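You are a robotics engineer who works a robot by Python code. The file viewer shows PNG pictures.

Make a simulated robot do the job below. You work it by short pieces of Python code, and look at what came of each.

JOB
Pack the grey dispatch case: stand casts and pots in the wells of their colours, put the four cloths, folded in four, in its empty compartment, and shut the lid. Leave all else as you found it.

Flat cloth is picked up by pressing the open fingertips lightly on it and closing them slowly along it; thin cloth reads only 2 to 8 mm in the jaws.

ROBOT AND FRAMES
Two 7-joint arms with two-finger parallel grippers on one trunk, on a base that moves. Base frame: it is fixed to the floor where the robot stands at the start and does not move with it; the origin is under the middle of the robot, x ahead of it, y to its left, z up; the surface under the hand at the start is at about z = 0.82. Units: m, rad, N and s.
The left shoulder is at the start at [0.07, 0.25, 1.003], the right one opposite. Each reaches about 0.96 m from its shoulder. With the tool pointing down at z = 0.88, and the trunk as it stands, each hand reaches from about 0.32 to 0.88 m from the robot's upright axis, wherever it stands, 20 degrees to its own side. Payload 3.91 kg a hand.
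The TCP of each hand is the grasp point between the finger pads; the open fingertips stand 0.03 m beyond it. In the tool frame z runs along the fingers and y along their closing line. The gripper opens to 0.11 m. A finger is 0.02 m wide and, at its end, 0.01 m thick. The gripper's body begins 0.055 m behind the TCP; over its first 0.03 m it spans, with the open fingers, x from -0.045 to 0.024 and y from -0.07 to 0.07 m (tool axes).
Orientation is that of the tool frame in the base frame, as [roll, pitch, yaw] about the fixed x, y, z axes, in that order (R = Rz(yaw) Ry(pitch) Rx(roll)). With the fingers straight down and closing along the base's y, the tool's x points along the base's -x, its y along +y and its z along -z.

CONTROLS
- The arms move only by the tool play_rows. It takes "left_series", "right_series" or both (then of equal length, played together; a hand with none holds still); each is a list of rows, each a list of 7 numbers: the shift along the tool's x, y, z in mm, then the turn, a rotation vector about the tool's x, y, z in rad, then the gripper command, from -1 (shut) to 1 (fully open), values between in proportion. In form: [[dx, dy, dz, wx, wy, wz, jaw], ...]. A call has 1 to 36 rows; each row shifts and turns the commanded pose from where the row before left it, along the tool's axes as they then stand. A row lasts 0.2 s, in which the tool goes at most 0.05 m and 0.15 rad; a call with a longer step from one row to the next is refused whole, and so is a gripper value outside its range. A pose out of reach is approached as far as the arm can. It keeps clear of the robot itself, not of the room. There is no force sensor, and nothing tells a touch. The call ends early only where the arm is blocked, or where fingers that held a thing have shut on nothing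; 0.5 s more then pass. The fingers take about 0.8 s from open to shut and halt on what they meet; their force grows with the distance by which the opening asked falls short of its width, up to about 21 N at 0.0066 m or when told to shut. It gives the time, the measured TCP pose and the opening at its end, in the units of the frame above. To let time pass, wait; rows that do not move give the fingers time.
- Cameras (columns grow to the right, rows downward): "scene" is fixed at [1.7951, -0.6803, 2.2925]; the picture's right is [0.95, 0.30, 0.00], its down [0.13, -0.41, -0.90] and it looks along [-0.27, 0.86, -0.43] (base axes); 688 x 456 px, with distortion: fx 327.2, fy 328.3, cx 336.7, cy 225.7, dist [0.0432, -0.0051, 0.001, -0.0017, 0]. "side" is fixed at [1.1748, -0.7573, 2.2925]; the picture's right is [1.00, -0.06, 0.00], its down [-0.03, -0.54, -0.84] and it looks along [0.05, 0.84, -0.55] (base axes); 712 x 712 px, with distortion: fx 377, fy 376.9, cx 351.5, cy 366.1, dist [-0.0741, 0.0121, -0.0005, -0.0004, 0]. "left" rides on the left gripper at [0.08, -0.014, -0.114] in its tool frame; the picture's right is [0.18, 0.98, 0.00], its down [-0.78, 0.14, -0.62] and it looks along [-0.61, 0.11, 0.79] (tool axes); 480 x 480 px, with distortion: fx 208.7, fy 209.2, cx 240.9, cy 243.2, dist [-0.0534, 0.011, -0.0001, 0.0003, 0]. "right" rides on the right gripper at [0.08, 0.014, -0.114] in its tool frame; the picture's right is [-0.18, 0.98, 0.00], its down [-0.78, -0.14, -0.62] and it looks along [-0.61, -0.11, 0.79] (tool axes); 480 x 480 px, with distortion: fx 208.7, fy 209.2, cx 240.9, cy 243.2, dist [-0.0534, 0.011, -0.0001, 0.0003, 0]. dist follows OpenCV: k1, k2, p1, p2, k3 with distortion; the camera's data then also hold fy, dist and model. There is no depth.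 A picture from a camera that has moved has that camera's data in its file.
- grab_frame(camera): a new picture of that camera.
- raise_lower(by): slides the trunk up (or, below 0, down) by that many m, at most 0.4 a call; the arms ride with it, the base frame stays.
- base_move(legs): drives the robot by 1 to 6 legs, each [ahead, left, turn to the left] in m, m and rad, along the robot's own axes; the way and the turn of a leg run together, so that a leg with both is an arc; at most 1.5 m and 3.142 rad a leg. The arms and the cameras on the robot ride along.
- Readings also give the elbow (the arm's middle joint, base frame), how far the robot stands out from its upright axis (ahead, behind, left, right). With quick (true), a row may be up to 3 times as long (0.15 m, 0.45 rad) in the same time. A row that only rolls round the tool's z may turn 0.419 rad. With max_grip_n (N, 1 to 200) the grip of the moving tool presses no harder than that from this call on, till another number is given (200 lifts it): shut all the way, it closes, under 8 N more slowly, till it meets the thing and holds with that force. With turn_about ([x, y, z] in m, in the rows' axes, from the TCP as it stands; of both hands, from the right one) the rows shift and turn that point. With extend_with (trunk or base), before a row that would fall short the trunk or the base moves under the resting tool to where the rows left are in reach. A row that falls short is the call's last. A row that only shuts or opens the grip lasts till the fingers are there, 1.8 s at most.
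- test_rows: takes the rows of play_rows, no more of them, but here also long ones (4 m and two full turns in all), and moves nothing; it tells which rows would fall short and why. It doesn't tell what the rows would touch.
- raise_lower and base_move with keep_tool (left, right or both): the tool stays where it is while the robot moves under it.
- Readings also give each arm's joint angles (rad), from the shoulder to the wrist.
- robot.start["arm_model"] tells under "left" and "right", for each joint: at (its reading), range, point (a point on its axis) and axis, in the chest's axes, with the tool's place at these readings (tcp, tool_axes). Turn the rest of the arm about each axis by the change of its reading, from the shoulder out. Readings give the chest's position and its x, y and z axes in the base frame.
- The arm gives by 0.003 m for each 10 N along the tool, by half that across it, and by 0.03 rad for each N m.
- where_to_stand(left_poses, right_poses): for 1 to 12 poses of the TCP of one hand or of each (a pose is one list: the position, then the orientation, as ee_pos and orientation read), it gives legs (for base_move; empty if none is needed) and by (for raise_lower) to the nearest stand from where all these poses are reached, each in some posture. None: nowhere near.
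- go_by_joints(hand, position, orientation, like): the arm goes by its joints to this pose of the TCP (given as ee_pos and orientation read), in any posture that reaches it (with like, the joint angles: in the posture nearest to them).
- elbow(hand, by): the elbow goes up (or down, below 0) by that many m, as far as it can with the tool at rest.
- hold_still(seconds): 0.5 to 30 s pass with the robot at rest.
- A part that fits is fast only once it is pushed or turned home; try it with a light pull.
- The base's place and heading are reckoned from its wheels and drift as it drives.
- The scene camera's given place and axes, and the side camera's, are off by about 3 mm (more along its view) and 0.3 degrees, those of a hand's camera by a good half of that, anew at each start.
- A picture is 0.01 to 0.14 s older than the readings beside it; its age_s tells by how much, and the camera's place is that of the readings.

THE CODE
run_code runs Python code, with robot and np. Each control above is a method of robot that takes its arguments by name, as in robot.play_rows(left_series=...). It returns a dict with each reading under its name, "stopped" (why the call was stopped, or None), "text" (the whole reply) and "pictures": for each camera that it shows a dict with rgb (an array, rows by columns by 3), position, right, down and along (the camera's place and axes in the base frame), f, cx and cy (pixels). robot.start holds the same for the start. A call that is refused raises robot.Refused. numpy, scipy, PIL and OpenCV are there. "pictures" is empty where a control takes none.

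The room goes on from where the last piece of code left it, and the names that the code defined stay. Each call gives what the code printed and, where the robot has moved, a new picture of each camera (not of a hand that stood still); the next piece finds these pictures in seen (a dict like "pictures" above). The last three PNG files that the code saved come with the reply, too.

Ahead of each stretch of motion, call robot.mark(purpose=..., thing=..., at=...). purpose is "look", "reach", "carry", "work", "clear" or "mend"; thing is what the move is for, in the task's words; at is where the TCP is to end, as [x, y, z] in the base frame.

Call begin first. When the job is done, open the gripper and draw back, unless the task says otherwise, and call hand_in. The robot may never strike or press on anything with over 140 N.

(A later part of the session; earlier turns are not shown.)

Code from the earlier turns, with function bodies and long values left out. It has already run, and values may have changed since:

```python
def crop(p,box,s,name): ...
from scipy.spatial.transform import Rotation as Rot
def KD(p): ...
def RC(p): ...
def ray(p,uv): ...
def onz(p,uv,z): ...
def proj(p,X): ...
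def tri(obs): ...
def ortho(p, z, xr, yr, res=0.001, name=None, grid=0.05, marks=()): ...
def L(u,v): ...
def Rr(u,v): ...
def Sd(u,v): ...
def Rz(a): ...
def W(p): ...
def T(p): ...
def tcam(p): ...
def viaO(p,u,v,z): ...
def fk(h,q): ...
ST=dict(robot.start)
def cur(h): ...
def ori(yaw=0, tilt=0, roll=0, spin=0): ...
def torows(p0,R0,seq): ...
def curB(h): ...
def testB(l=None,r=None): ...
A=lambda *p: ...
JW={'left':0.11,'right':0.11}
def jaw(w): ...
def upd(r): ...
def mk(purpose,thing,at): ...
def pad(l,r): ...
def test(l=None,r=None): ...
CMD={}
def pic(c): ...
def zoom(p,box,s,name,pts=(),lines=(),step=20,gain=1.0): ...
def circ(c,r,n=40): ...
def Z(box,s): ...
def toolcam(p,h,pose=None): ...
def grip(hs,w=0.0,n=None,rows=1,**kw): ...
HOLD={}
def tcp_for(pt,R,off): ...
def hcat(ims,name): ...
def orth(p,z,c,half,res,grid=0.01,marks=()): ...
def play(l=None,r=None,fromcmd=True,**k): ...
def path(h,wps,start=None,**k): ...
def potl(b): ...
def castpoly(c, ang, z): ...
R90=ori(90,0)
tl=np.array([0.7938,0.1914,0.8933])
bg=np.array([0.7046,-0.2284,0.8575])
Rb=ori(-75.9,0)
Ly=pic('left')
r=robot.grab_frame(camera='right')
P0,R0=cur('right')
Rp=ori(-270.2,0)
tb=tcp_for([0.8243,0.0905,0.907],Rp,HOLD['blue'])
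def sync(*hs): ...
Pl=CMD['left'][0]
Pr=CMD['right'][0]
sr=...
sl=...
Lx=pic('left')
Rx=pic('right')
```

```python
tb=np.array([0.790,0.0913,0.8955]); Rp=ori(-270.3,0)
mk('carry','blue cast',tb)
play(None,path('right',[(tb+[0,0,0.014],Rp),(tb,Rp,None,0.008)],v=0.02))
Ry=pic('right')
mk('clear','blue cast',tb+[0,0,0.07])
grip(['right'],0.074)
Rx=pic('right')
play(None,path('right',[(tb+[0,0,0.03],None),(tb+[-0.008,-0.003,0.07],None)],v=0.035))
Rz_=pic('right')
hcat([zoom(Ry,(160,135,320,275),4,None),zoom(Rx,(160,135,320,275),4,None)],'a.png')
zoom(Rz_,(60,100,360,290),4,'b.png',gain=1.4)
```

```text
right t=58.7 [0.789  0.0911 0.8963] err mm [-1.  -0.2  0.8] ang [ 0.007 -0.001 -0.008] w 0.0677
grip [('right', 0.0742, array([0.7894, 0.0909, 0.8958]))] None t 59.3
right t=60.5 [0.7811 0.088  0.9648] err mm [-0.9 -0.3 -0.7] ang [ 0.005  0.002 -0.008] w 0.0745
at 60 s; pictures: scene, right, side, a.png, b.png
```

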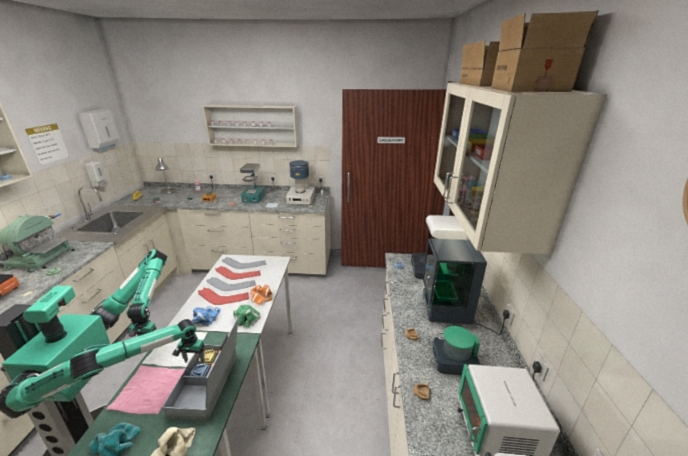

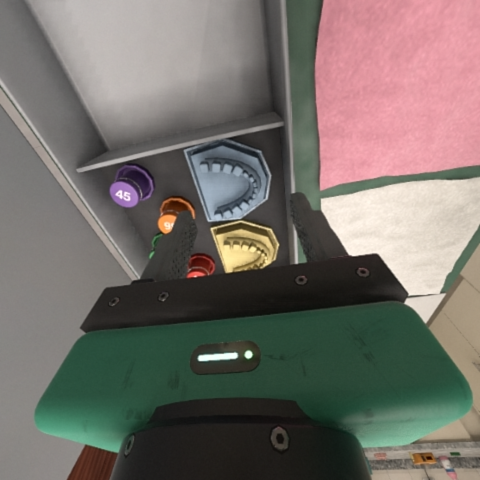

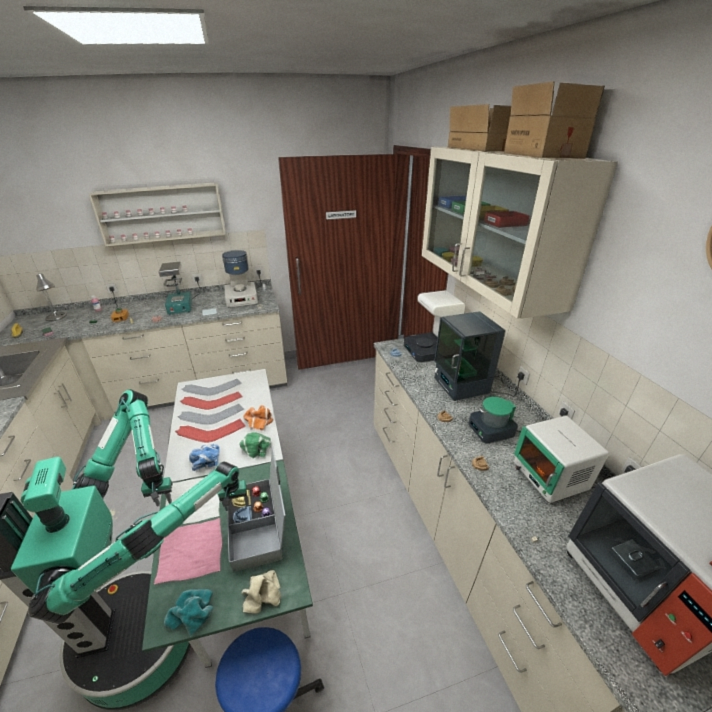

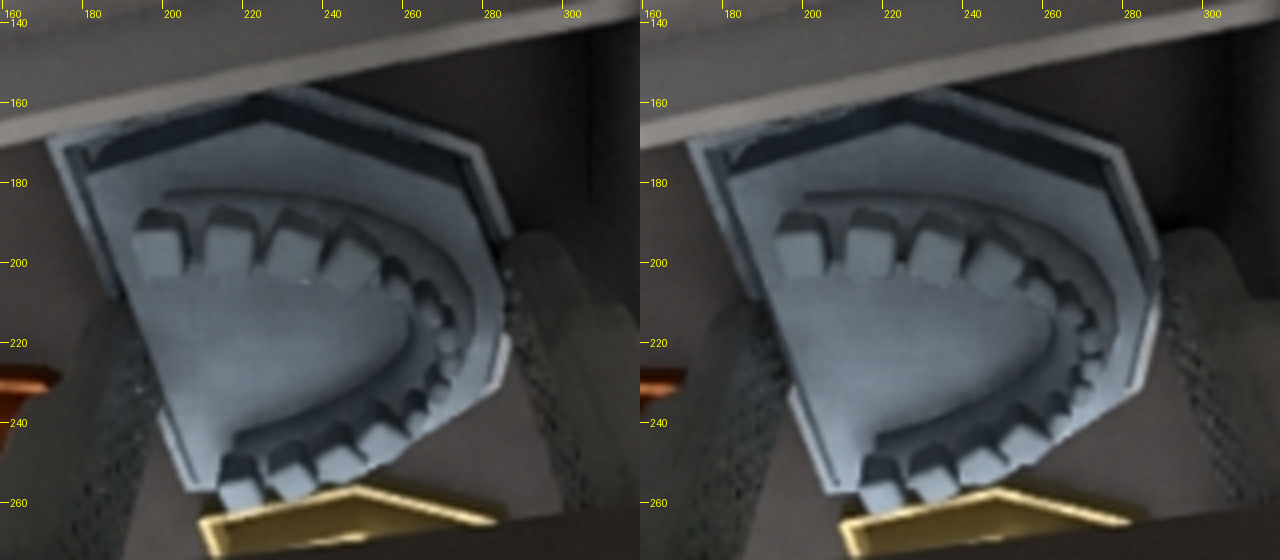

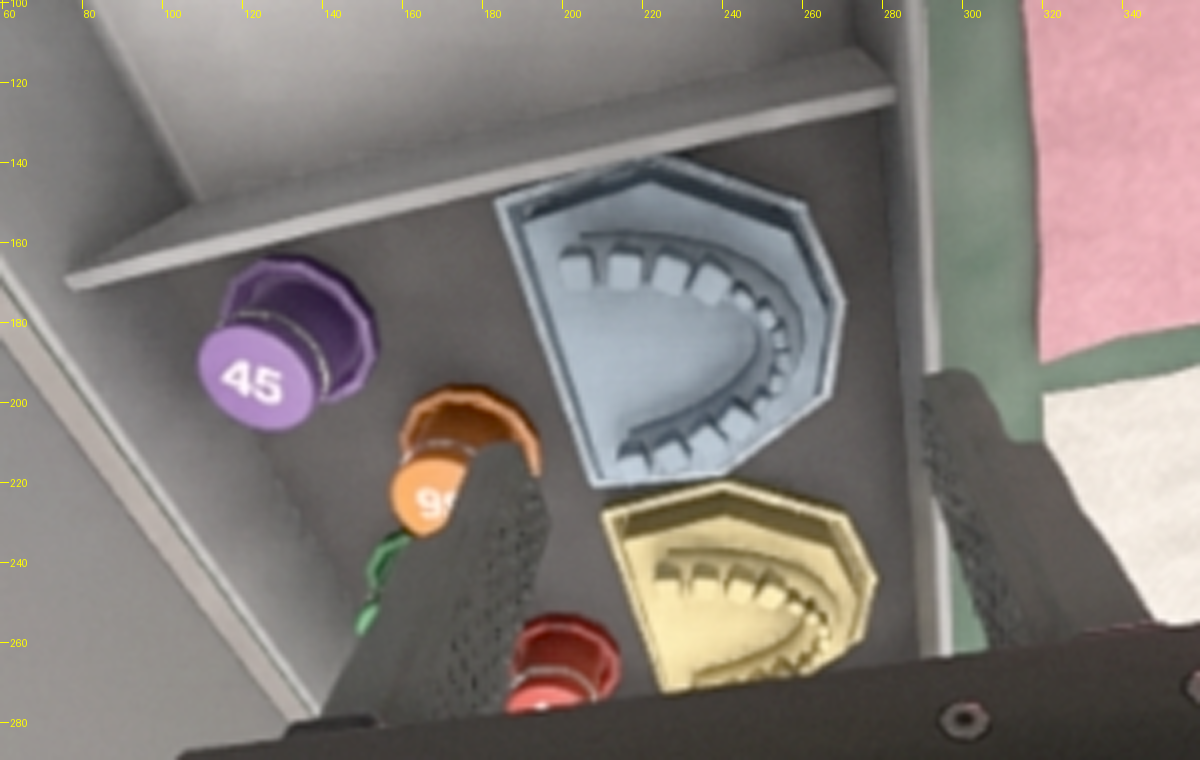

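```python
R90=ori(90,0)
sr=path('right',[(np.array([0.66,0.0,0.97]),R90,0.05),(np.array([0.50,-0.075,0.945]),R90,0.04),(np.array([0.462,-0.09,0.905]),R90,0.04)])
sl=path('left',[(np.array([0.47,0.16,0.95]),R90,0.04),(np.array([0.464,0.125,0.905]),R90,0.04)],n=len(sr))
def arc(s0,du,z0,z1,h,n=16):
    p0=s0[0]; out=[]
    for t in np.linspace(0,1,n+1)[1:]:
        e=0.5-0.5*np.cos(np.pi*t)*(0.7)-0.15*(1-2*t); a=np.pi*e
        out.append((np.array([p0[0]+du*(1-np.cos(a))/2,p0[1],z0+(z1-z0)*e+h*np.sin(a)]),s0[1],0.0))
    return out
dl=path('left',[(np.array([0.464,0.125,0.85]),R90)],start=sl[-1]); dr=path('right',[(np.array([0.462,-0.09,0.85]),R90)],start=sr[-1],n=len(dl))
print(test(sl+dl+arc(dl[-1],0.22,0.85,0.86,0.09),sr+dr+arc(dr[-1],0.22,0.85,0.86,0.09)))
mk('reach','pink cloth',sr[-1][0])
play(sl,sr)
sync('left','right')
Lx=pic('left');Rx=pic('right')
print(ST['left_joint angles'],ST['right_joint angles'])
hcat([orth(Lx,0.824,(0.48,0.12),0.09,0.0003),orth(Rx,0.824,(0.48,-0.09),0.09,0.0003)],'a.png')
```

```text
every row is in reach
left t=63.9 [0.4648 0.1256 0.9043] err mm [ 0.8  0.6 -0.7] ang [ 0.002 -0.     0.004] w 0.0392
right t=63.9 [ 0.4614 -0.0879  0.9036] err mm [-0.6  2.1 -1.4] ang [ 0.     0.    -0.004] w 0.0392
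[2.498, 0.358, -2.183, 2.293, 2.208, -0.951, 3.016] [2.594, 0.524, -2.334, 2.389, -0.967, 0.956, 2.902]
at 64 s; pictures: scene, right, left, side, _o.png, a.png
```

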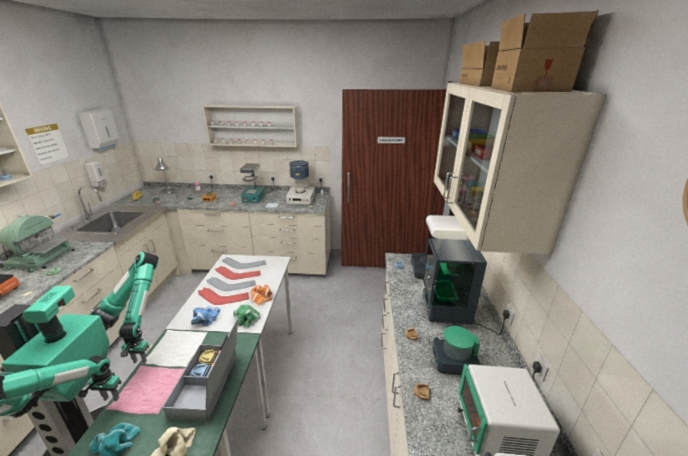

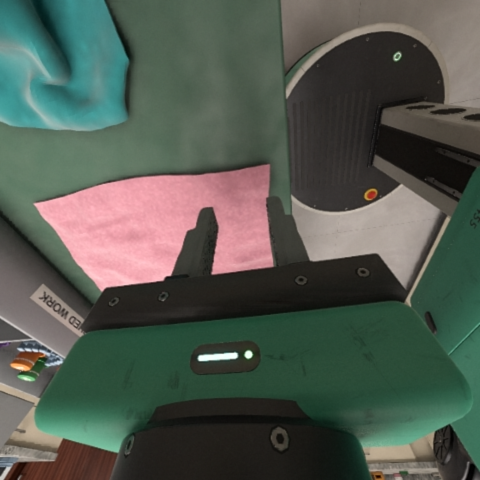

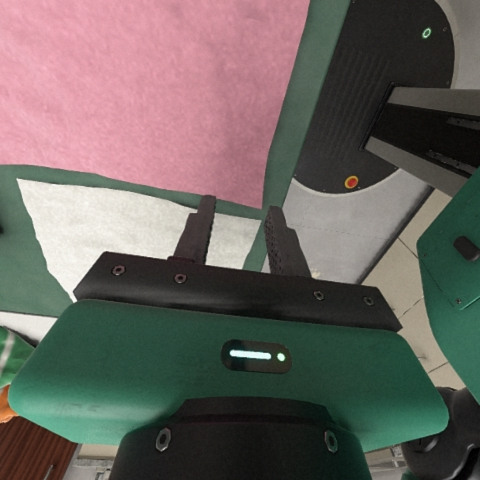

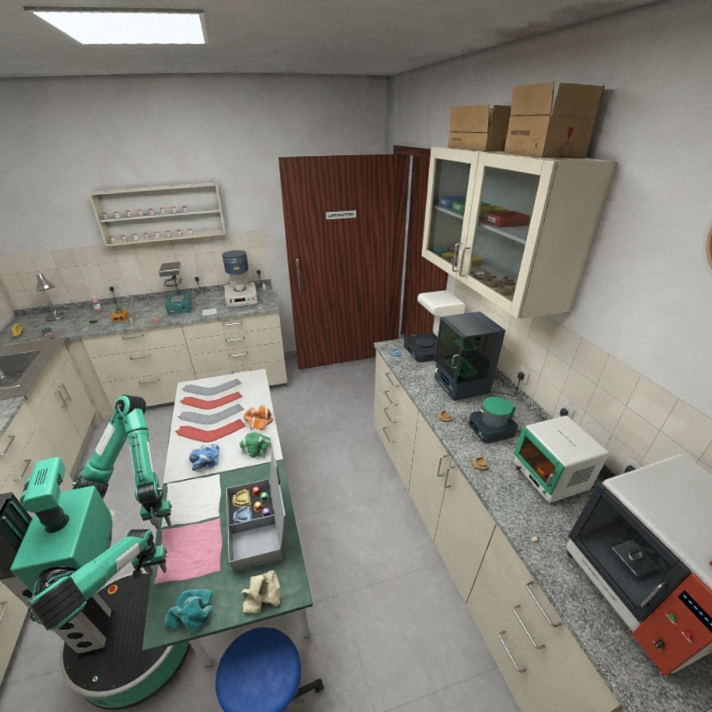

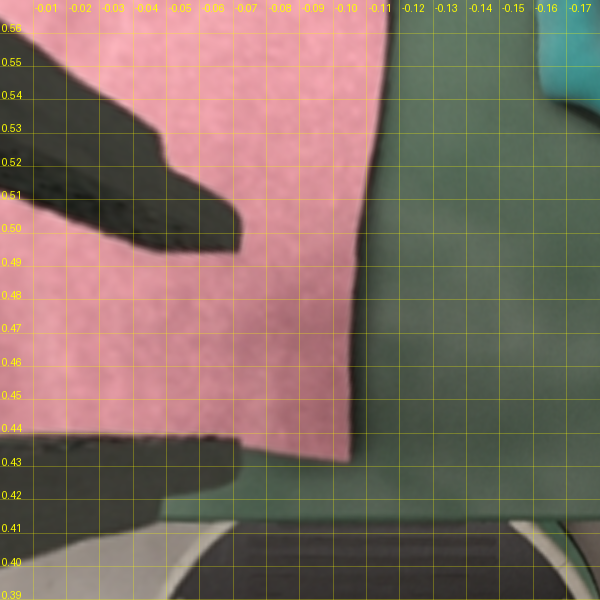

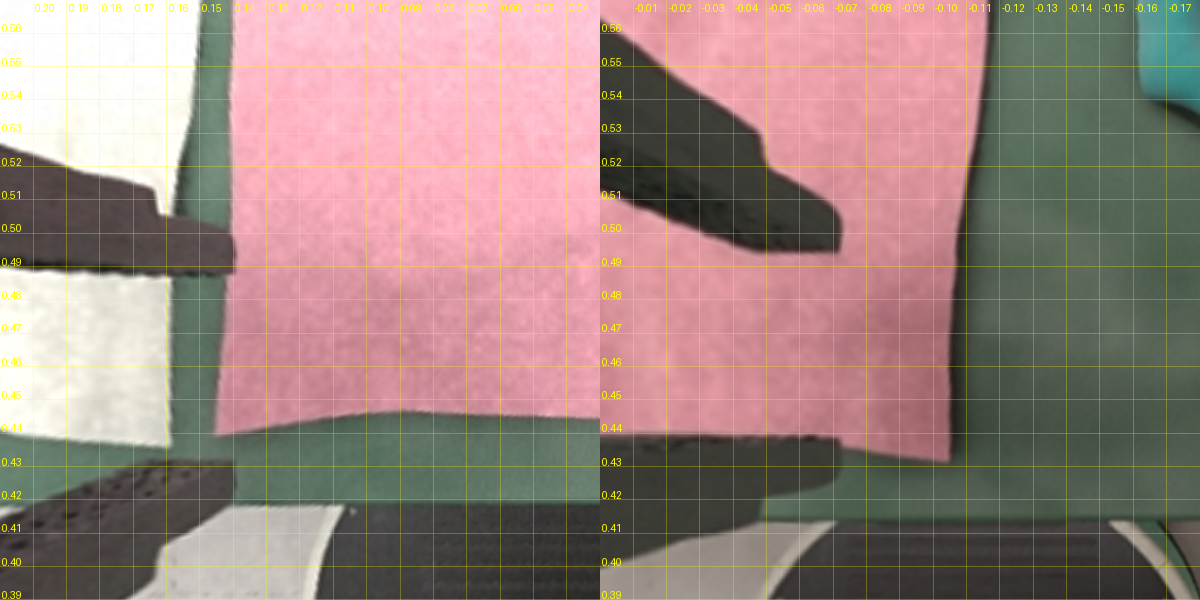

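```python
gl=np.array([0.469,0.122,0.851]); gr=np.array([0.4595,-0.085,0.852])
sl=path('left',[(gl+[0,0,0.016],R90),(gl,R90,None,0.006)],v=0.025); sr=path('right',[(gr+[0,0,0.016],R90),(gr,R90,None,0.006)],v=0.025,n=len(sl))
mk('reach','pink cloth',gr)
play(sl,sr)
Lx=pic('left');Rx=pic('right')
hcat([zoom(Lx,(150,140,340,280),3.5,None),zoom(Rx,(150,140,340,280),3.5,None)],'a.png')
```

```text
left t=65.6 [0.4688 0.1216 0.8516] err mm [-0.2 -0.4  0.6] ang [ 0.002 -0.002  0.003] w 0.039
right t=65.6 [ 0.4591 -0.0853  0.8515] err mm [-0.4 -0.3 -0.5] ang [ 0.001  0.    -0.004] w 0.0392
at 66 s; pictures: scene, right, left, side, a.png
```

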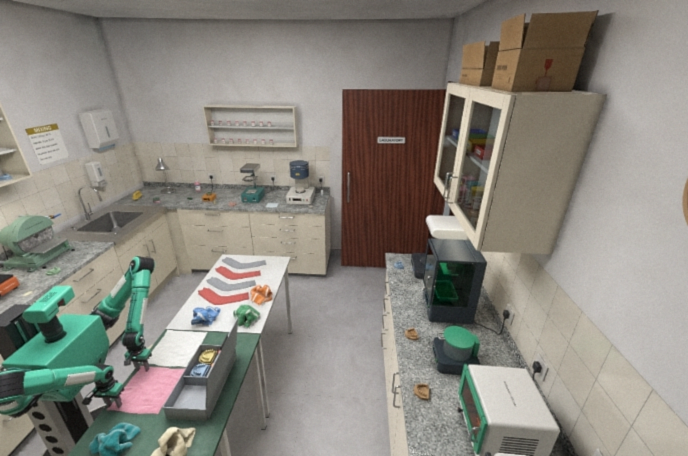

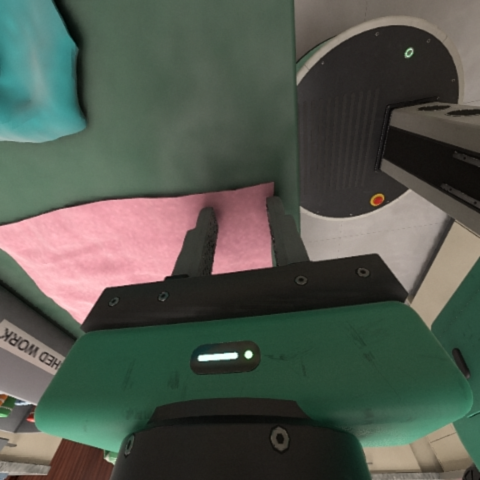

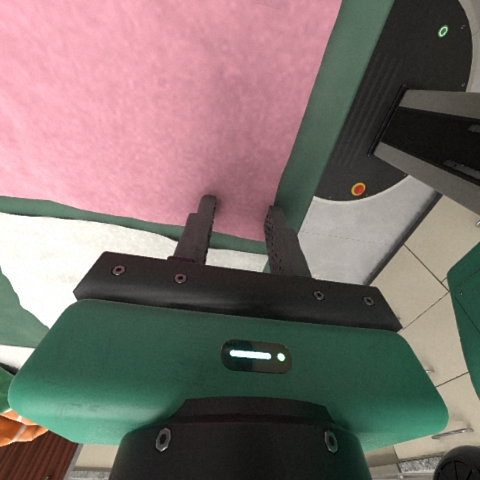

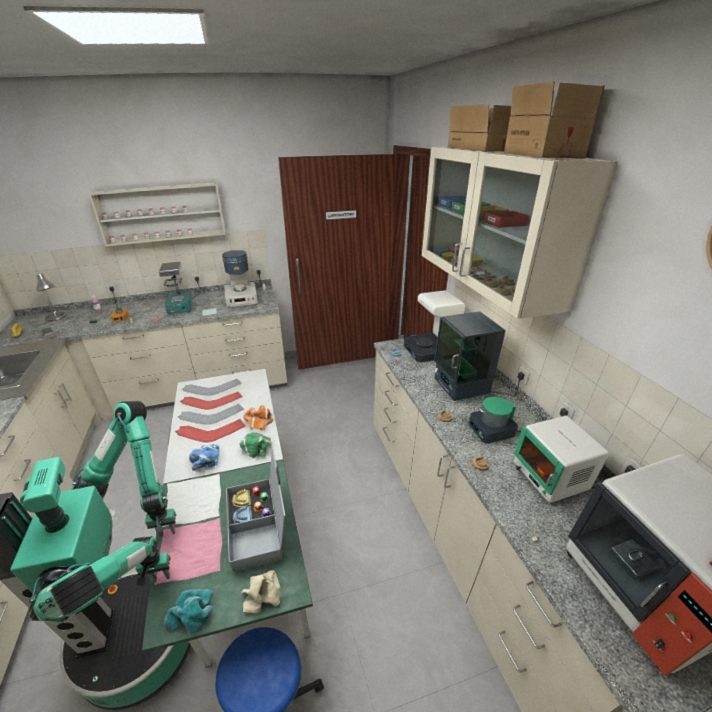

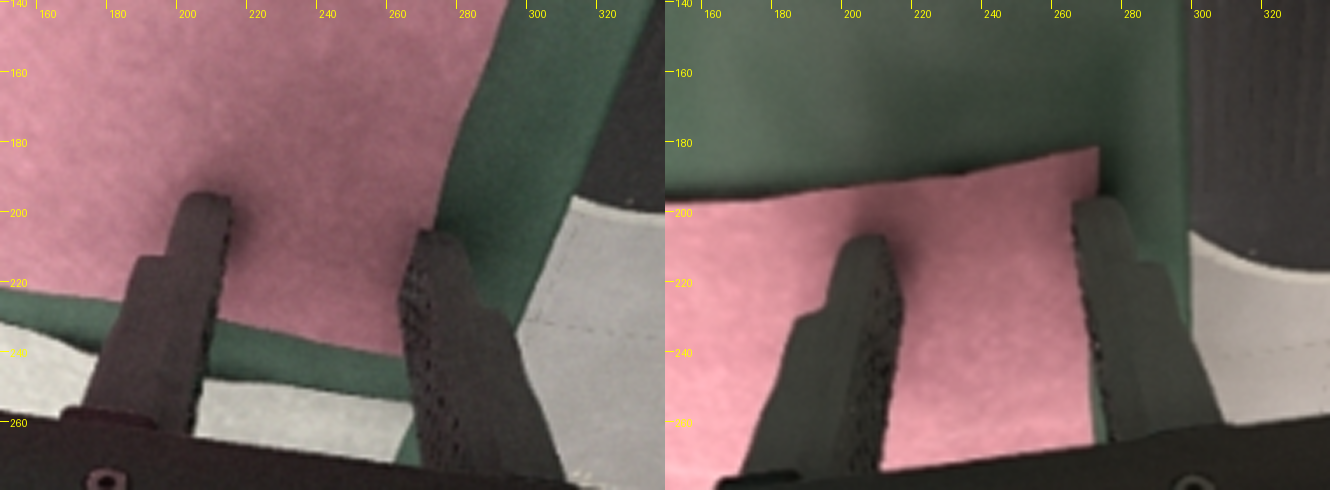

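```python
def pinch(hs,dz,inward,rows=6,n=200,wend=0.0):
    """hs: hands; inward: dict hand->unit vector the TCP follows by half the closing"""
    S_={}
    for h in hs:
        p,R=CMD[h]; w0=JW[h]; d=np.array(inward[h],float); p=p+[0,0,dz[h]]
        s=[(p,R,w0)]
        for t in np.linspace(0,1,rows+1)[1:]:
            s.append((p+d*w0/2*t,R,w0*(1-t)))
        s.append(s[-1]); S_[h]=s
    return play(S_.get('left'),S_.get('right'),check=False,max_grip_n=n)
mk('work','pink cloth',gr+[0.02,0,0])
pinch(['left','right'],{'left':-0.0015,'right':-0.003},{'left':[1,0,0],'right':[1,0,0]})
Lx=pic('left');Rx=pic('right')
hcat([zoom(Lx,(150,140,340,280),3.5,None),zoom(Rx,(150,140,340,280),3.5,None)],'a.png')
```

```text
left t=67.4 [0.488  0.1217 0.8516] err mm [-1.  -0.3  2.1] ang [0.005 0.001 0.001] w 0.006
right t=67.4 [ 0.4787 -0.0849  0.8508] err mm [-0.8  0.1  1.8] ang [ 0.     0.002 -0.004] w 0.0057
at 67 s; pictures: scene, right, left, side, a.png
```

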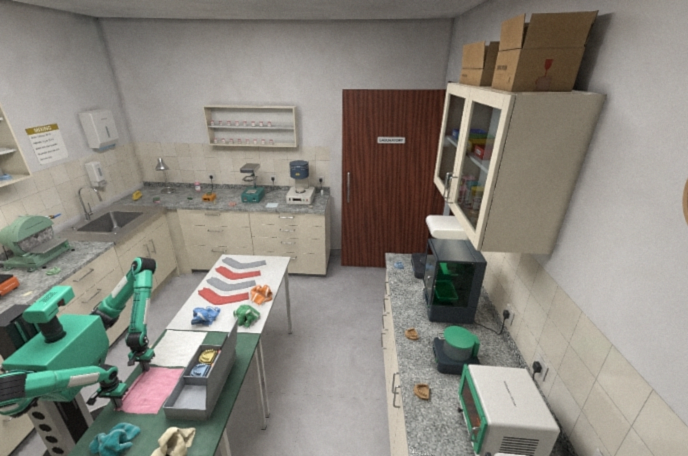

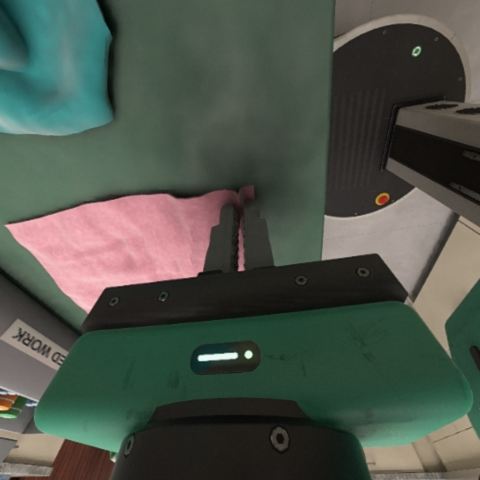

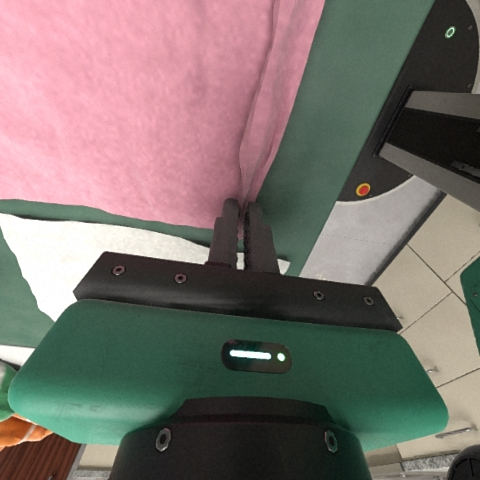

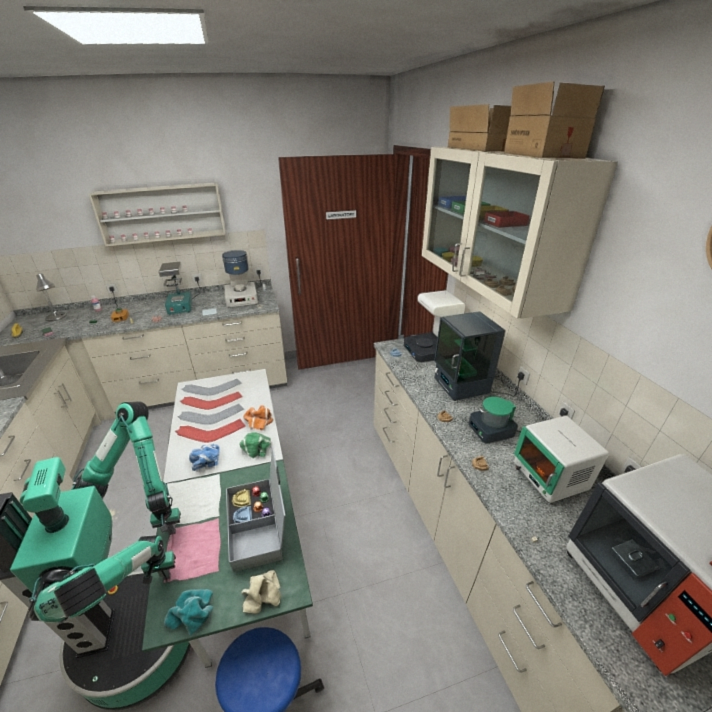

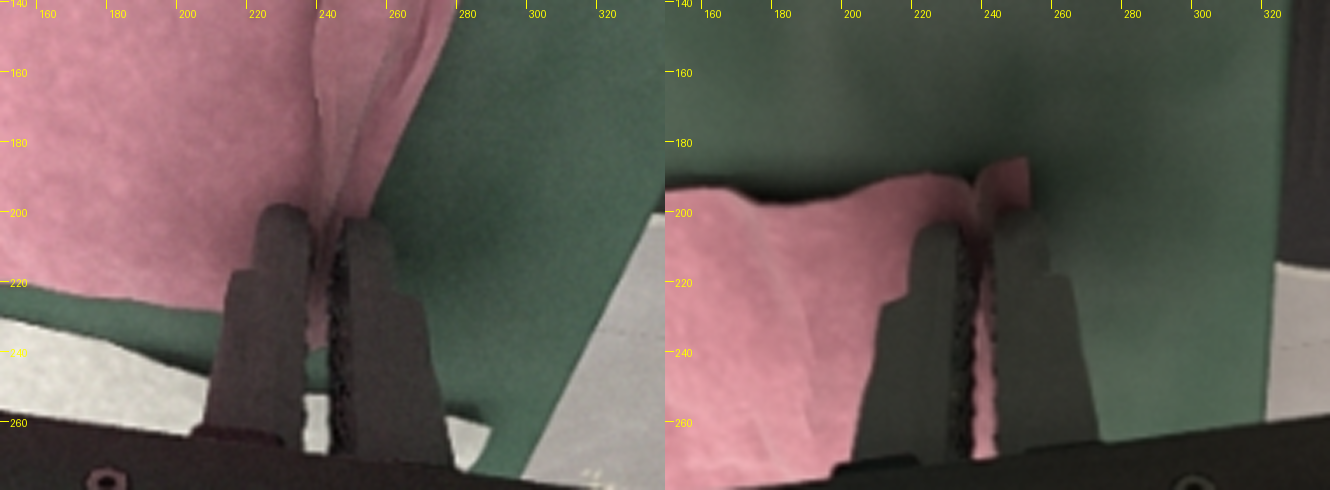

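```python
def swing(h,d,z1,hh,R1=None,n=11):
    p0,R0=CMD[h]; d=np.array(d,float); out=[]
    R1=R0 if R1 is None else R1; rv=Rot.from_matrix(R1@R0.T).as_rotvec()
    for t in np.linspace(0,1,n+1)[1:]:
        e=0.5*t+0.5*(0.5-0.5*np.cos(np.pi*t)); a=np.pi*e
        f=0.75*(1-np.cos(a))/2+0.25*e
        p=p0+d*f; p[2]=p0[2]+(z1-p0[2])*e+hh*np.sin(a)
        out.append((p,Rot.from_rotvec(rv*e).as_matrix()@R0,JW[h]))
    return out
sl=swing('left',[0.165,-0.003,0],0.866,0.062); sr=swing('right',[0.165,-0.005,0],0.866,0.062)
mk('work','pink cloth',sr[-1][0])
play(sl,sr)
Lx=pic('left');Rx=pic('right')
hcat([zoom(Lx,(60,0,420,280),2,None),zoom(Rx,(100,100,400,280),2.5,None)],'a.png')
```

```text
left t=70.1 [0.6534 0.1188 0.8662] err mm [-0.6 -0.2  0.2] ang [ 0.005 -0.001  0.003] w 0.0024
right t=70.1 [ 0.6442 -0.0898  0.8652] err mm [-0.3  0.2 -0.8] ang [ 0.003 -0.004 -0.004] w 0.0024
at 70 s; pictures: scene, right, left, side, a.png
```

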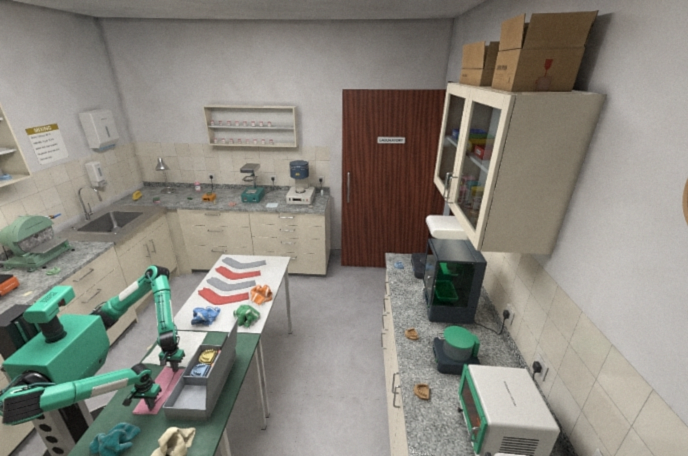

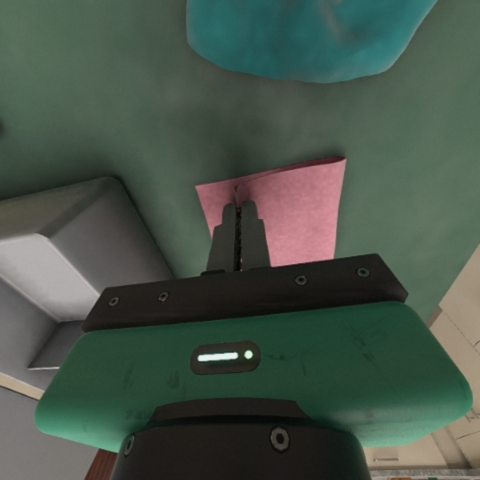

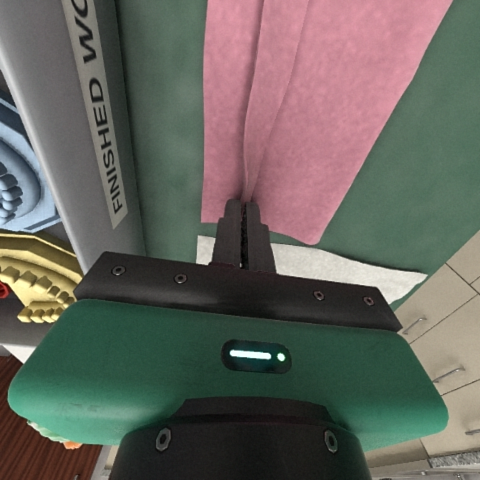

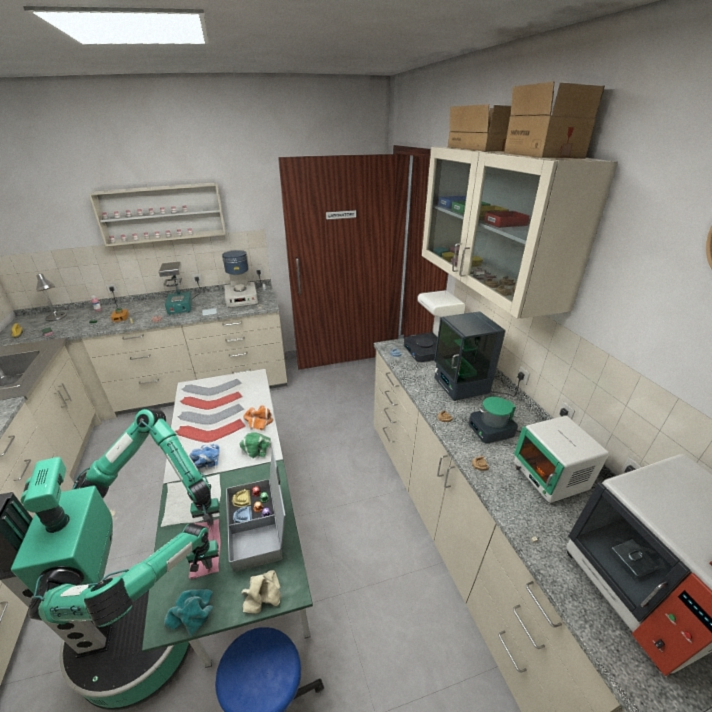

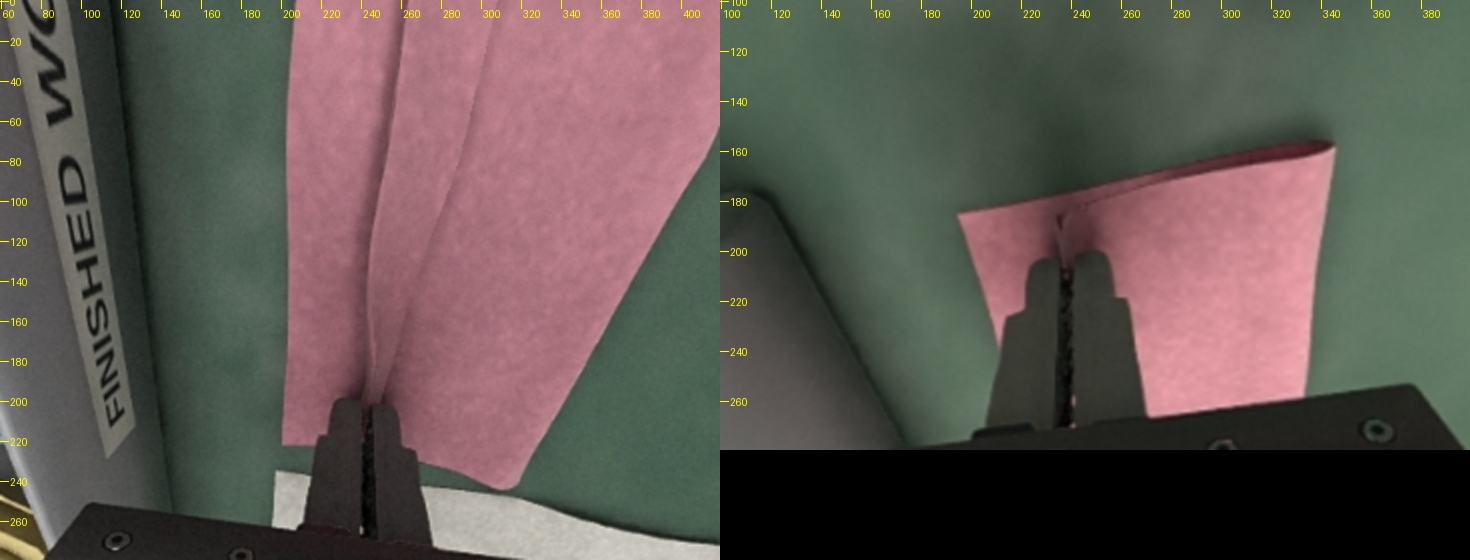

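```python
def seq(h,steps):
    p,R=CMD[h]; return [(p+np.array(d,float),R,w) for d,w in steps]
st=[((0.005,0,-0.002),0.012),((0.013,0,-0.004),0.024),((0.02,0,-0.005),0.032)]
mk('clear','pink cloth',CMD['right'][0]+[0.02,0,0])
play(seq('left',st),seq('right',st),check=False)
Lx=pic('left');Rx=pic('right')
hcat([zoom(Lx,(100,0,400,280),2.5,None),zoom(Rx,(160,130,360,280),3.5,None)],'a.png')
```

```text
left t=71.2 [0.6735 0.1187 0.8606] err mm [-0.5 -0.3 -0.4] ang [0.002 0.004 0.003] w 0.0319
right t=71.2 [ 0.6644 -0.09    0.8601] err mm [-0.1  0.  -0.9] ang [ 0.003  0.    -0.004] w 0.0324
at 71 s; pictures: scene, right, left, side, a.png
```

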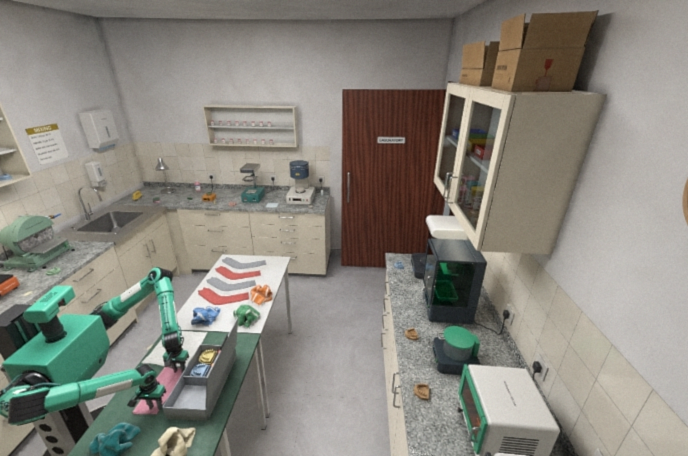

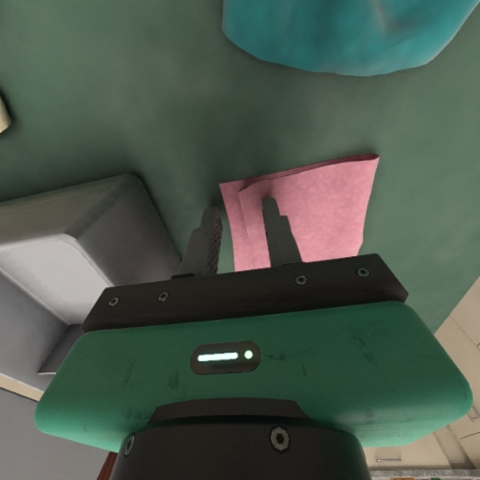

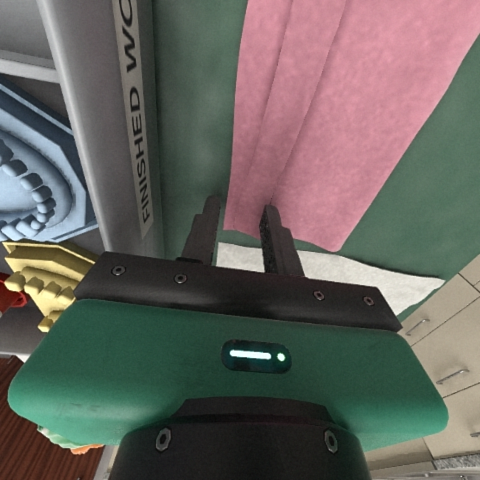

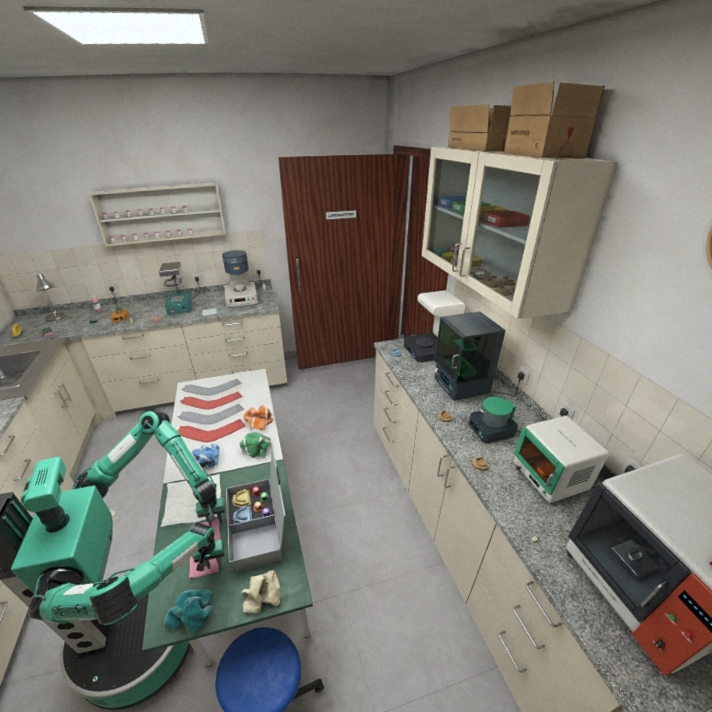

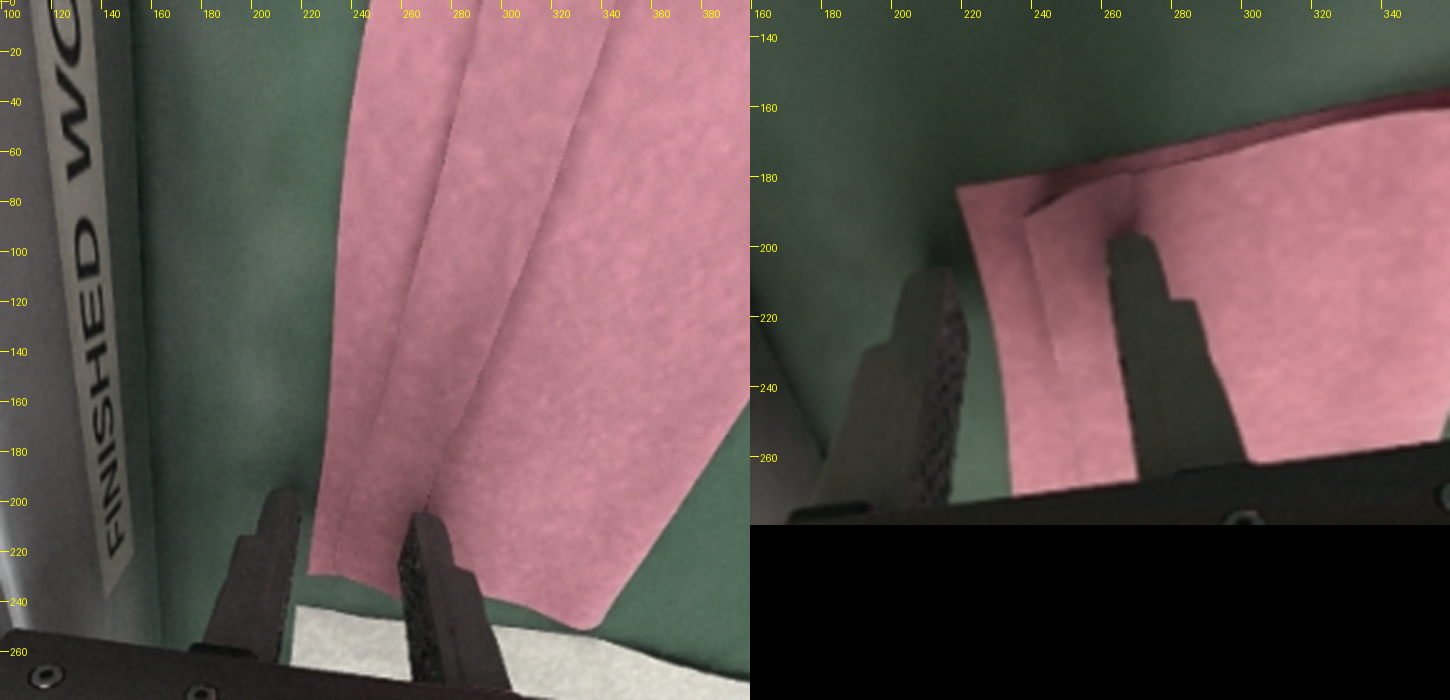

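```python
st=[((0.005,0,-0.003),0.032),((0.008,0,-0.0055),0.030),((0.014,0,-0.0055),0.026),((0.021,0,-0.0055),0.022),((0.028,0,-0.0055),0.018),((0.034,0,-0.005),0.014)]
mk('work','pink cloth',CMD['right'][0]+[0.034,0,-0.005])
play(seq('left',st),seq('right',st),check=False)
Lx=pic('left');Rx=pic('right')
hcat([zoom(Lx,(140,0,440,280),2.5,None),zoom(Rx,(180,130,420,280),3,None)],'a.png')
```

```text
left t=72.8 [0.7071 0.1181 0.8555] err mm [-0.9 -0.9 -0.5] ang [ 0.005  0.004 -0.006] w 0.0139
right t=72.8 [ 0.6975 -0.0907  0.8561] err mm [-1.  -0.7  0.1] ang [ 0.007 -0.002 -0.004] w 0.0144
at 73 s; pictures: scene, right, left, side, a.png
```

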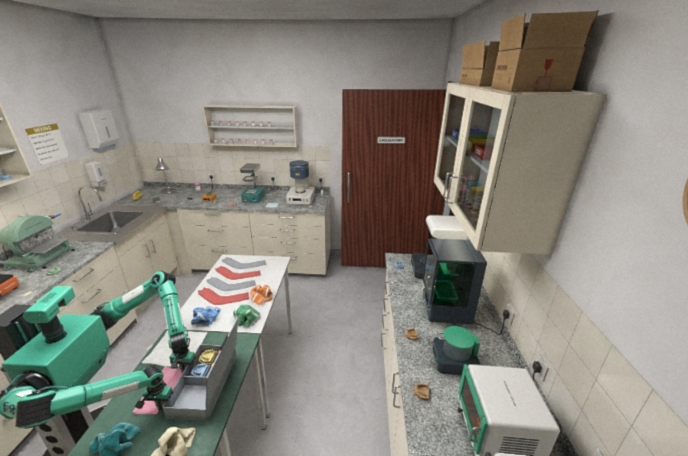

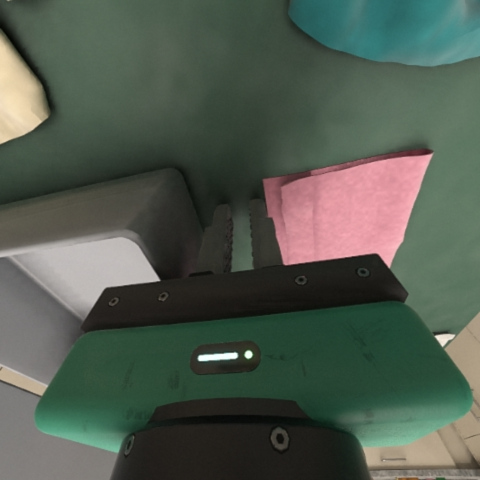

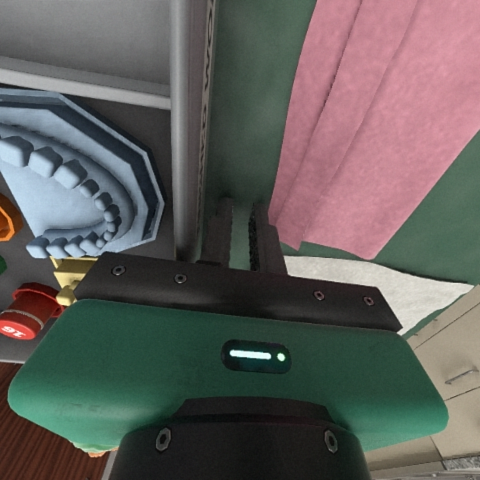

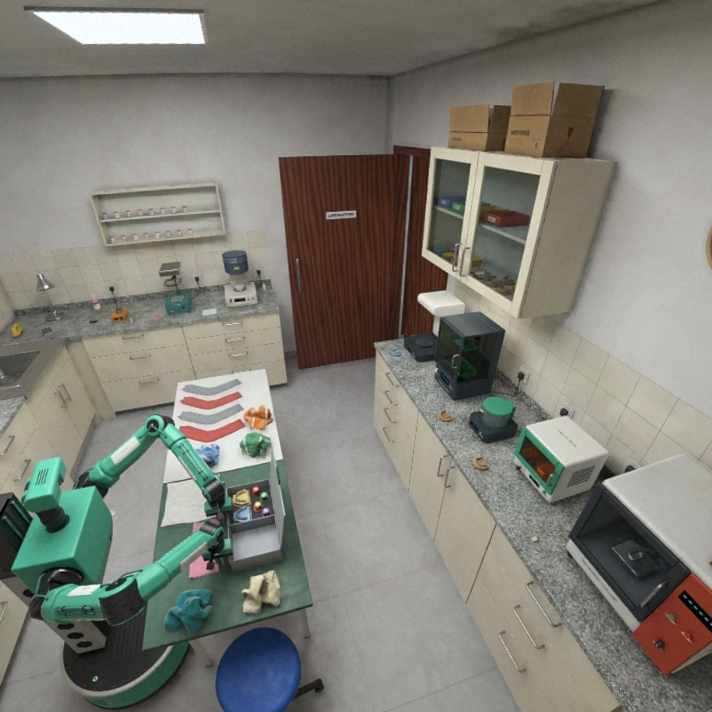

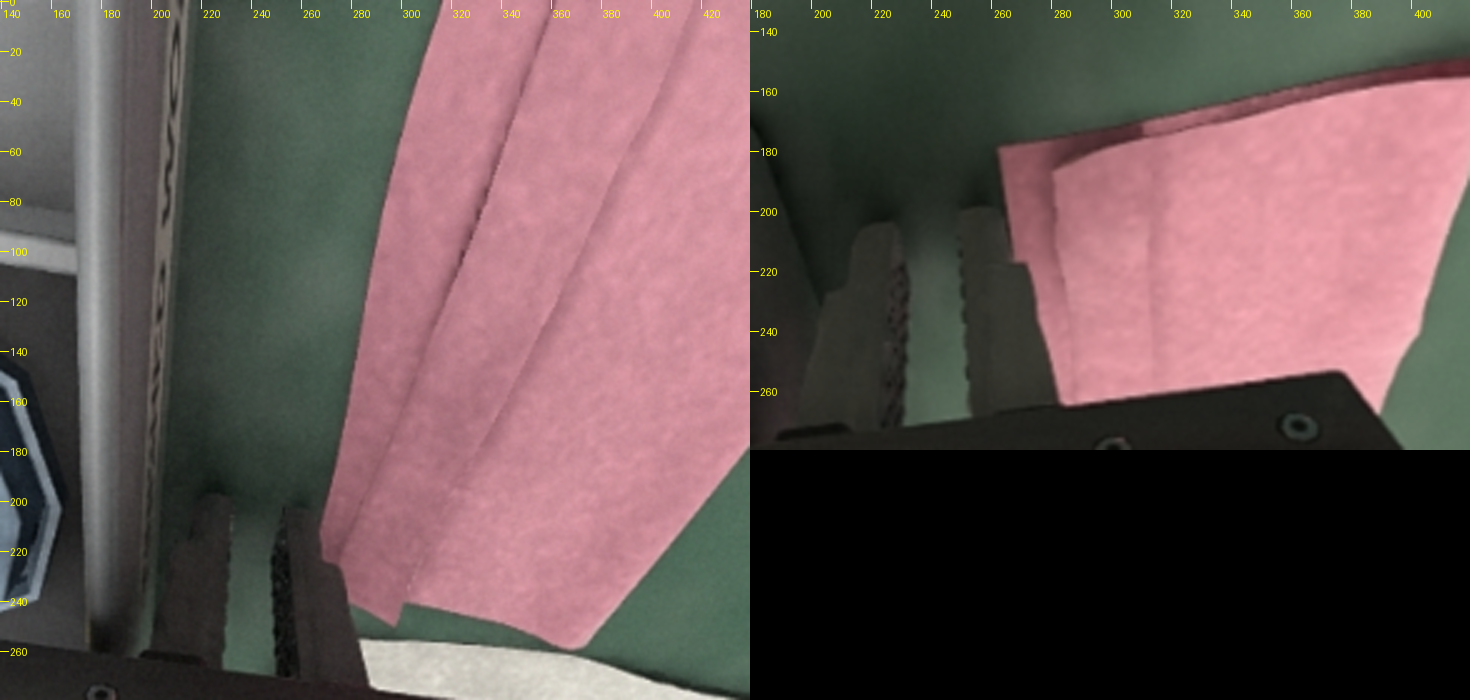

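```python
hcat([orth(Lx,0.824,(0.63,0.075),0.09,0.0003),orth(Rx,0.824,(0.63,-0.06),0.09,0.0003)],'a.png')
def T2(l,r):
    return test([(np.array(p,float),R,0.02) for p,R in l],[(np.array(p,float),R,0.02) for p,R in r])
for tilt in(0,10,15,20,25):
  for sep in(0.10,):
    Rl=ori(0,tilt);Rr=ori(-180,tilt)
    l=[((0.6,0.15,0.95),ori(45,0)),((0.5,0.05,0.93),Rl),(np.array([0.62-sep/2,0.015,0.823])-0.03*Rl[:,2],Rl)]
    r=[((0.69,-0.09,0.95),ori(-225,0)),((0.69,-0.03,0.95),Rr),(np.array([0.62+sep/2,0.015,0.823])-0.03*Rr[:,2],Rr)]
    print(tilt,sep,T2(l,r)[:200])
```

```text
0 0.1 every row is in reach
10 0.1 every row is in reach
15 0.1 every row is in reach
20 0.1 every row is in reach
25 0.1 every row is in reach
at 73 s; pictures: scene, side, _o.png, a.png
```

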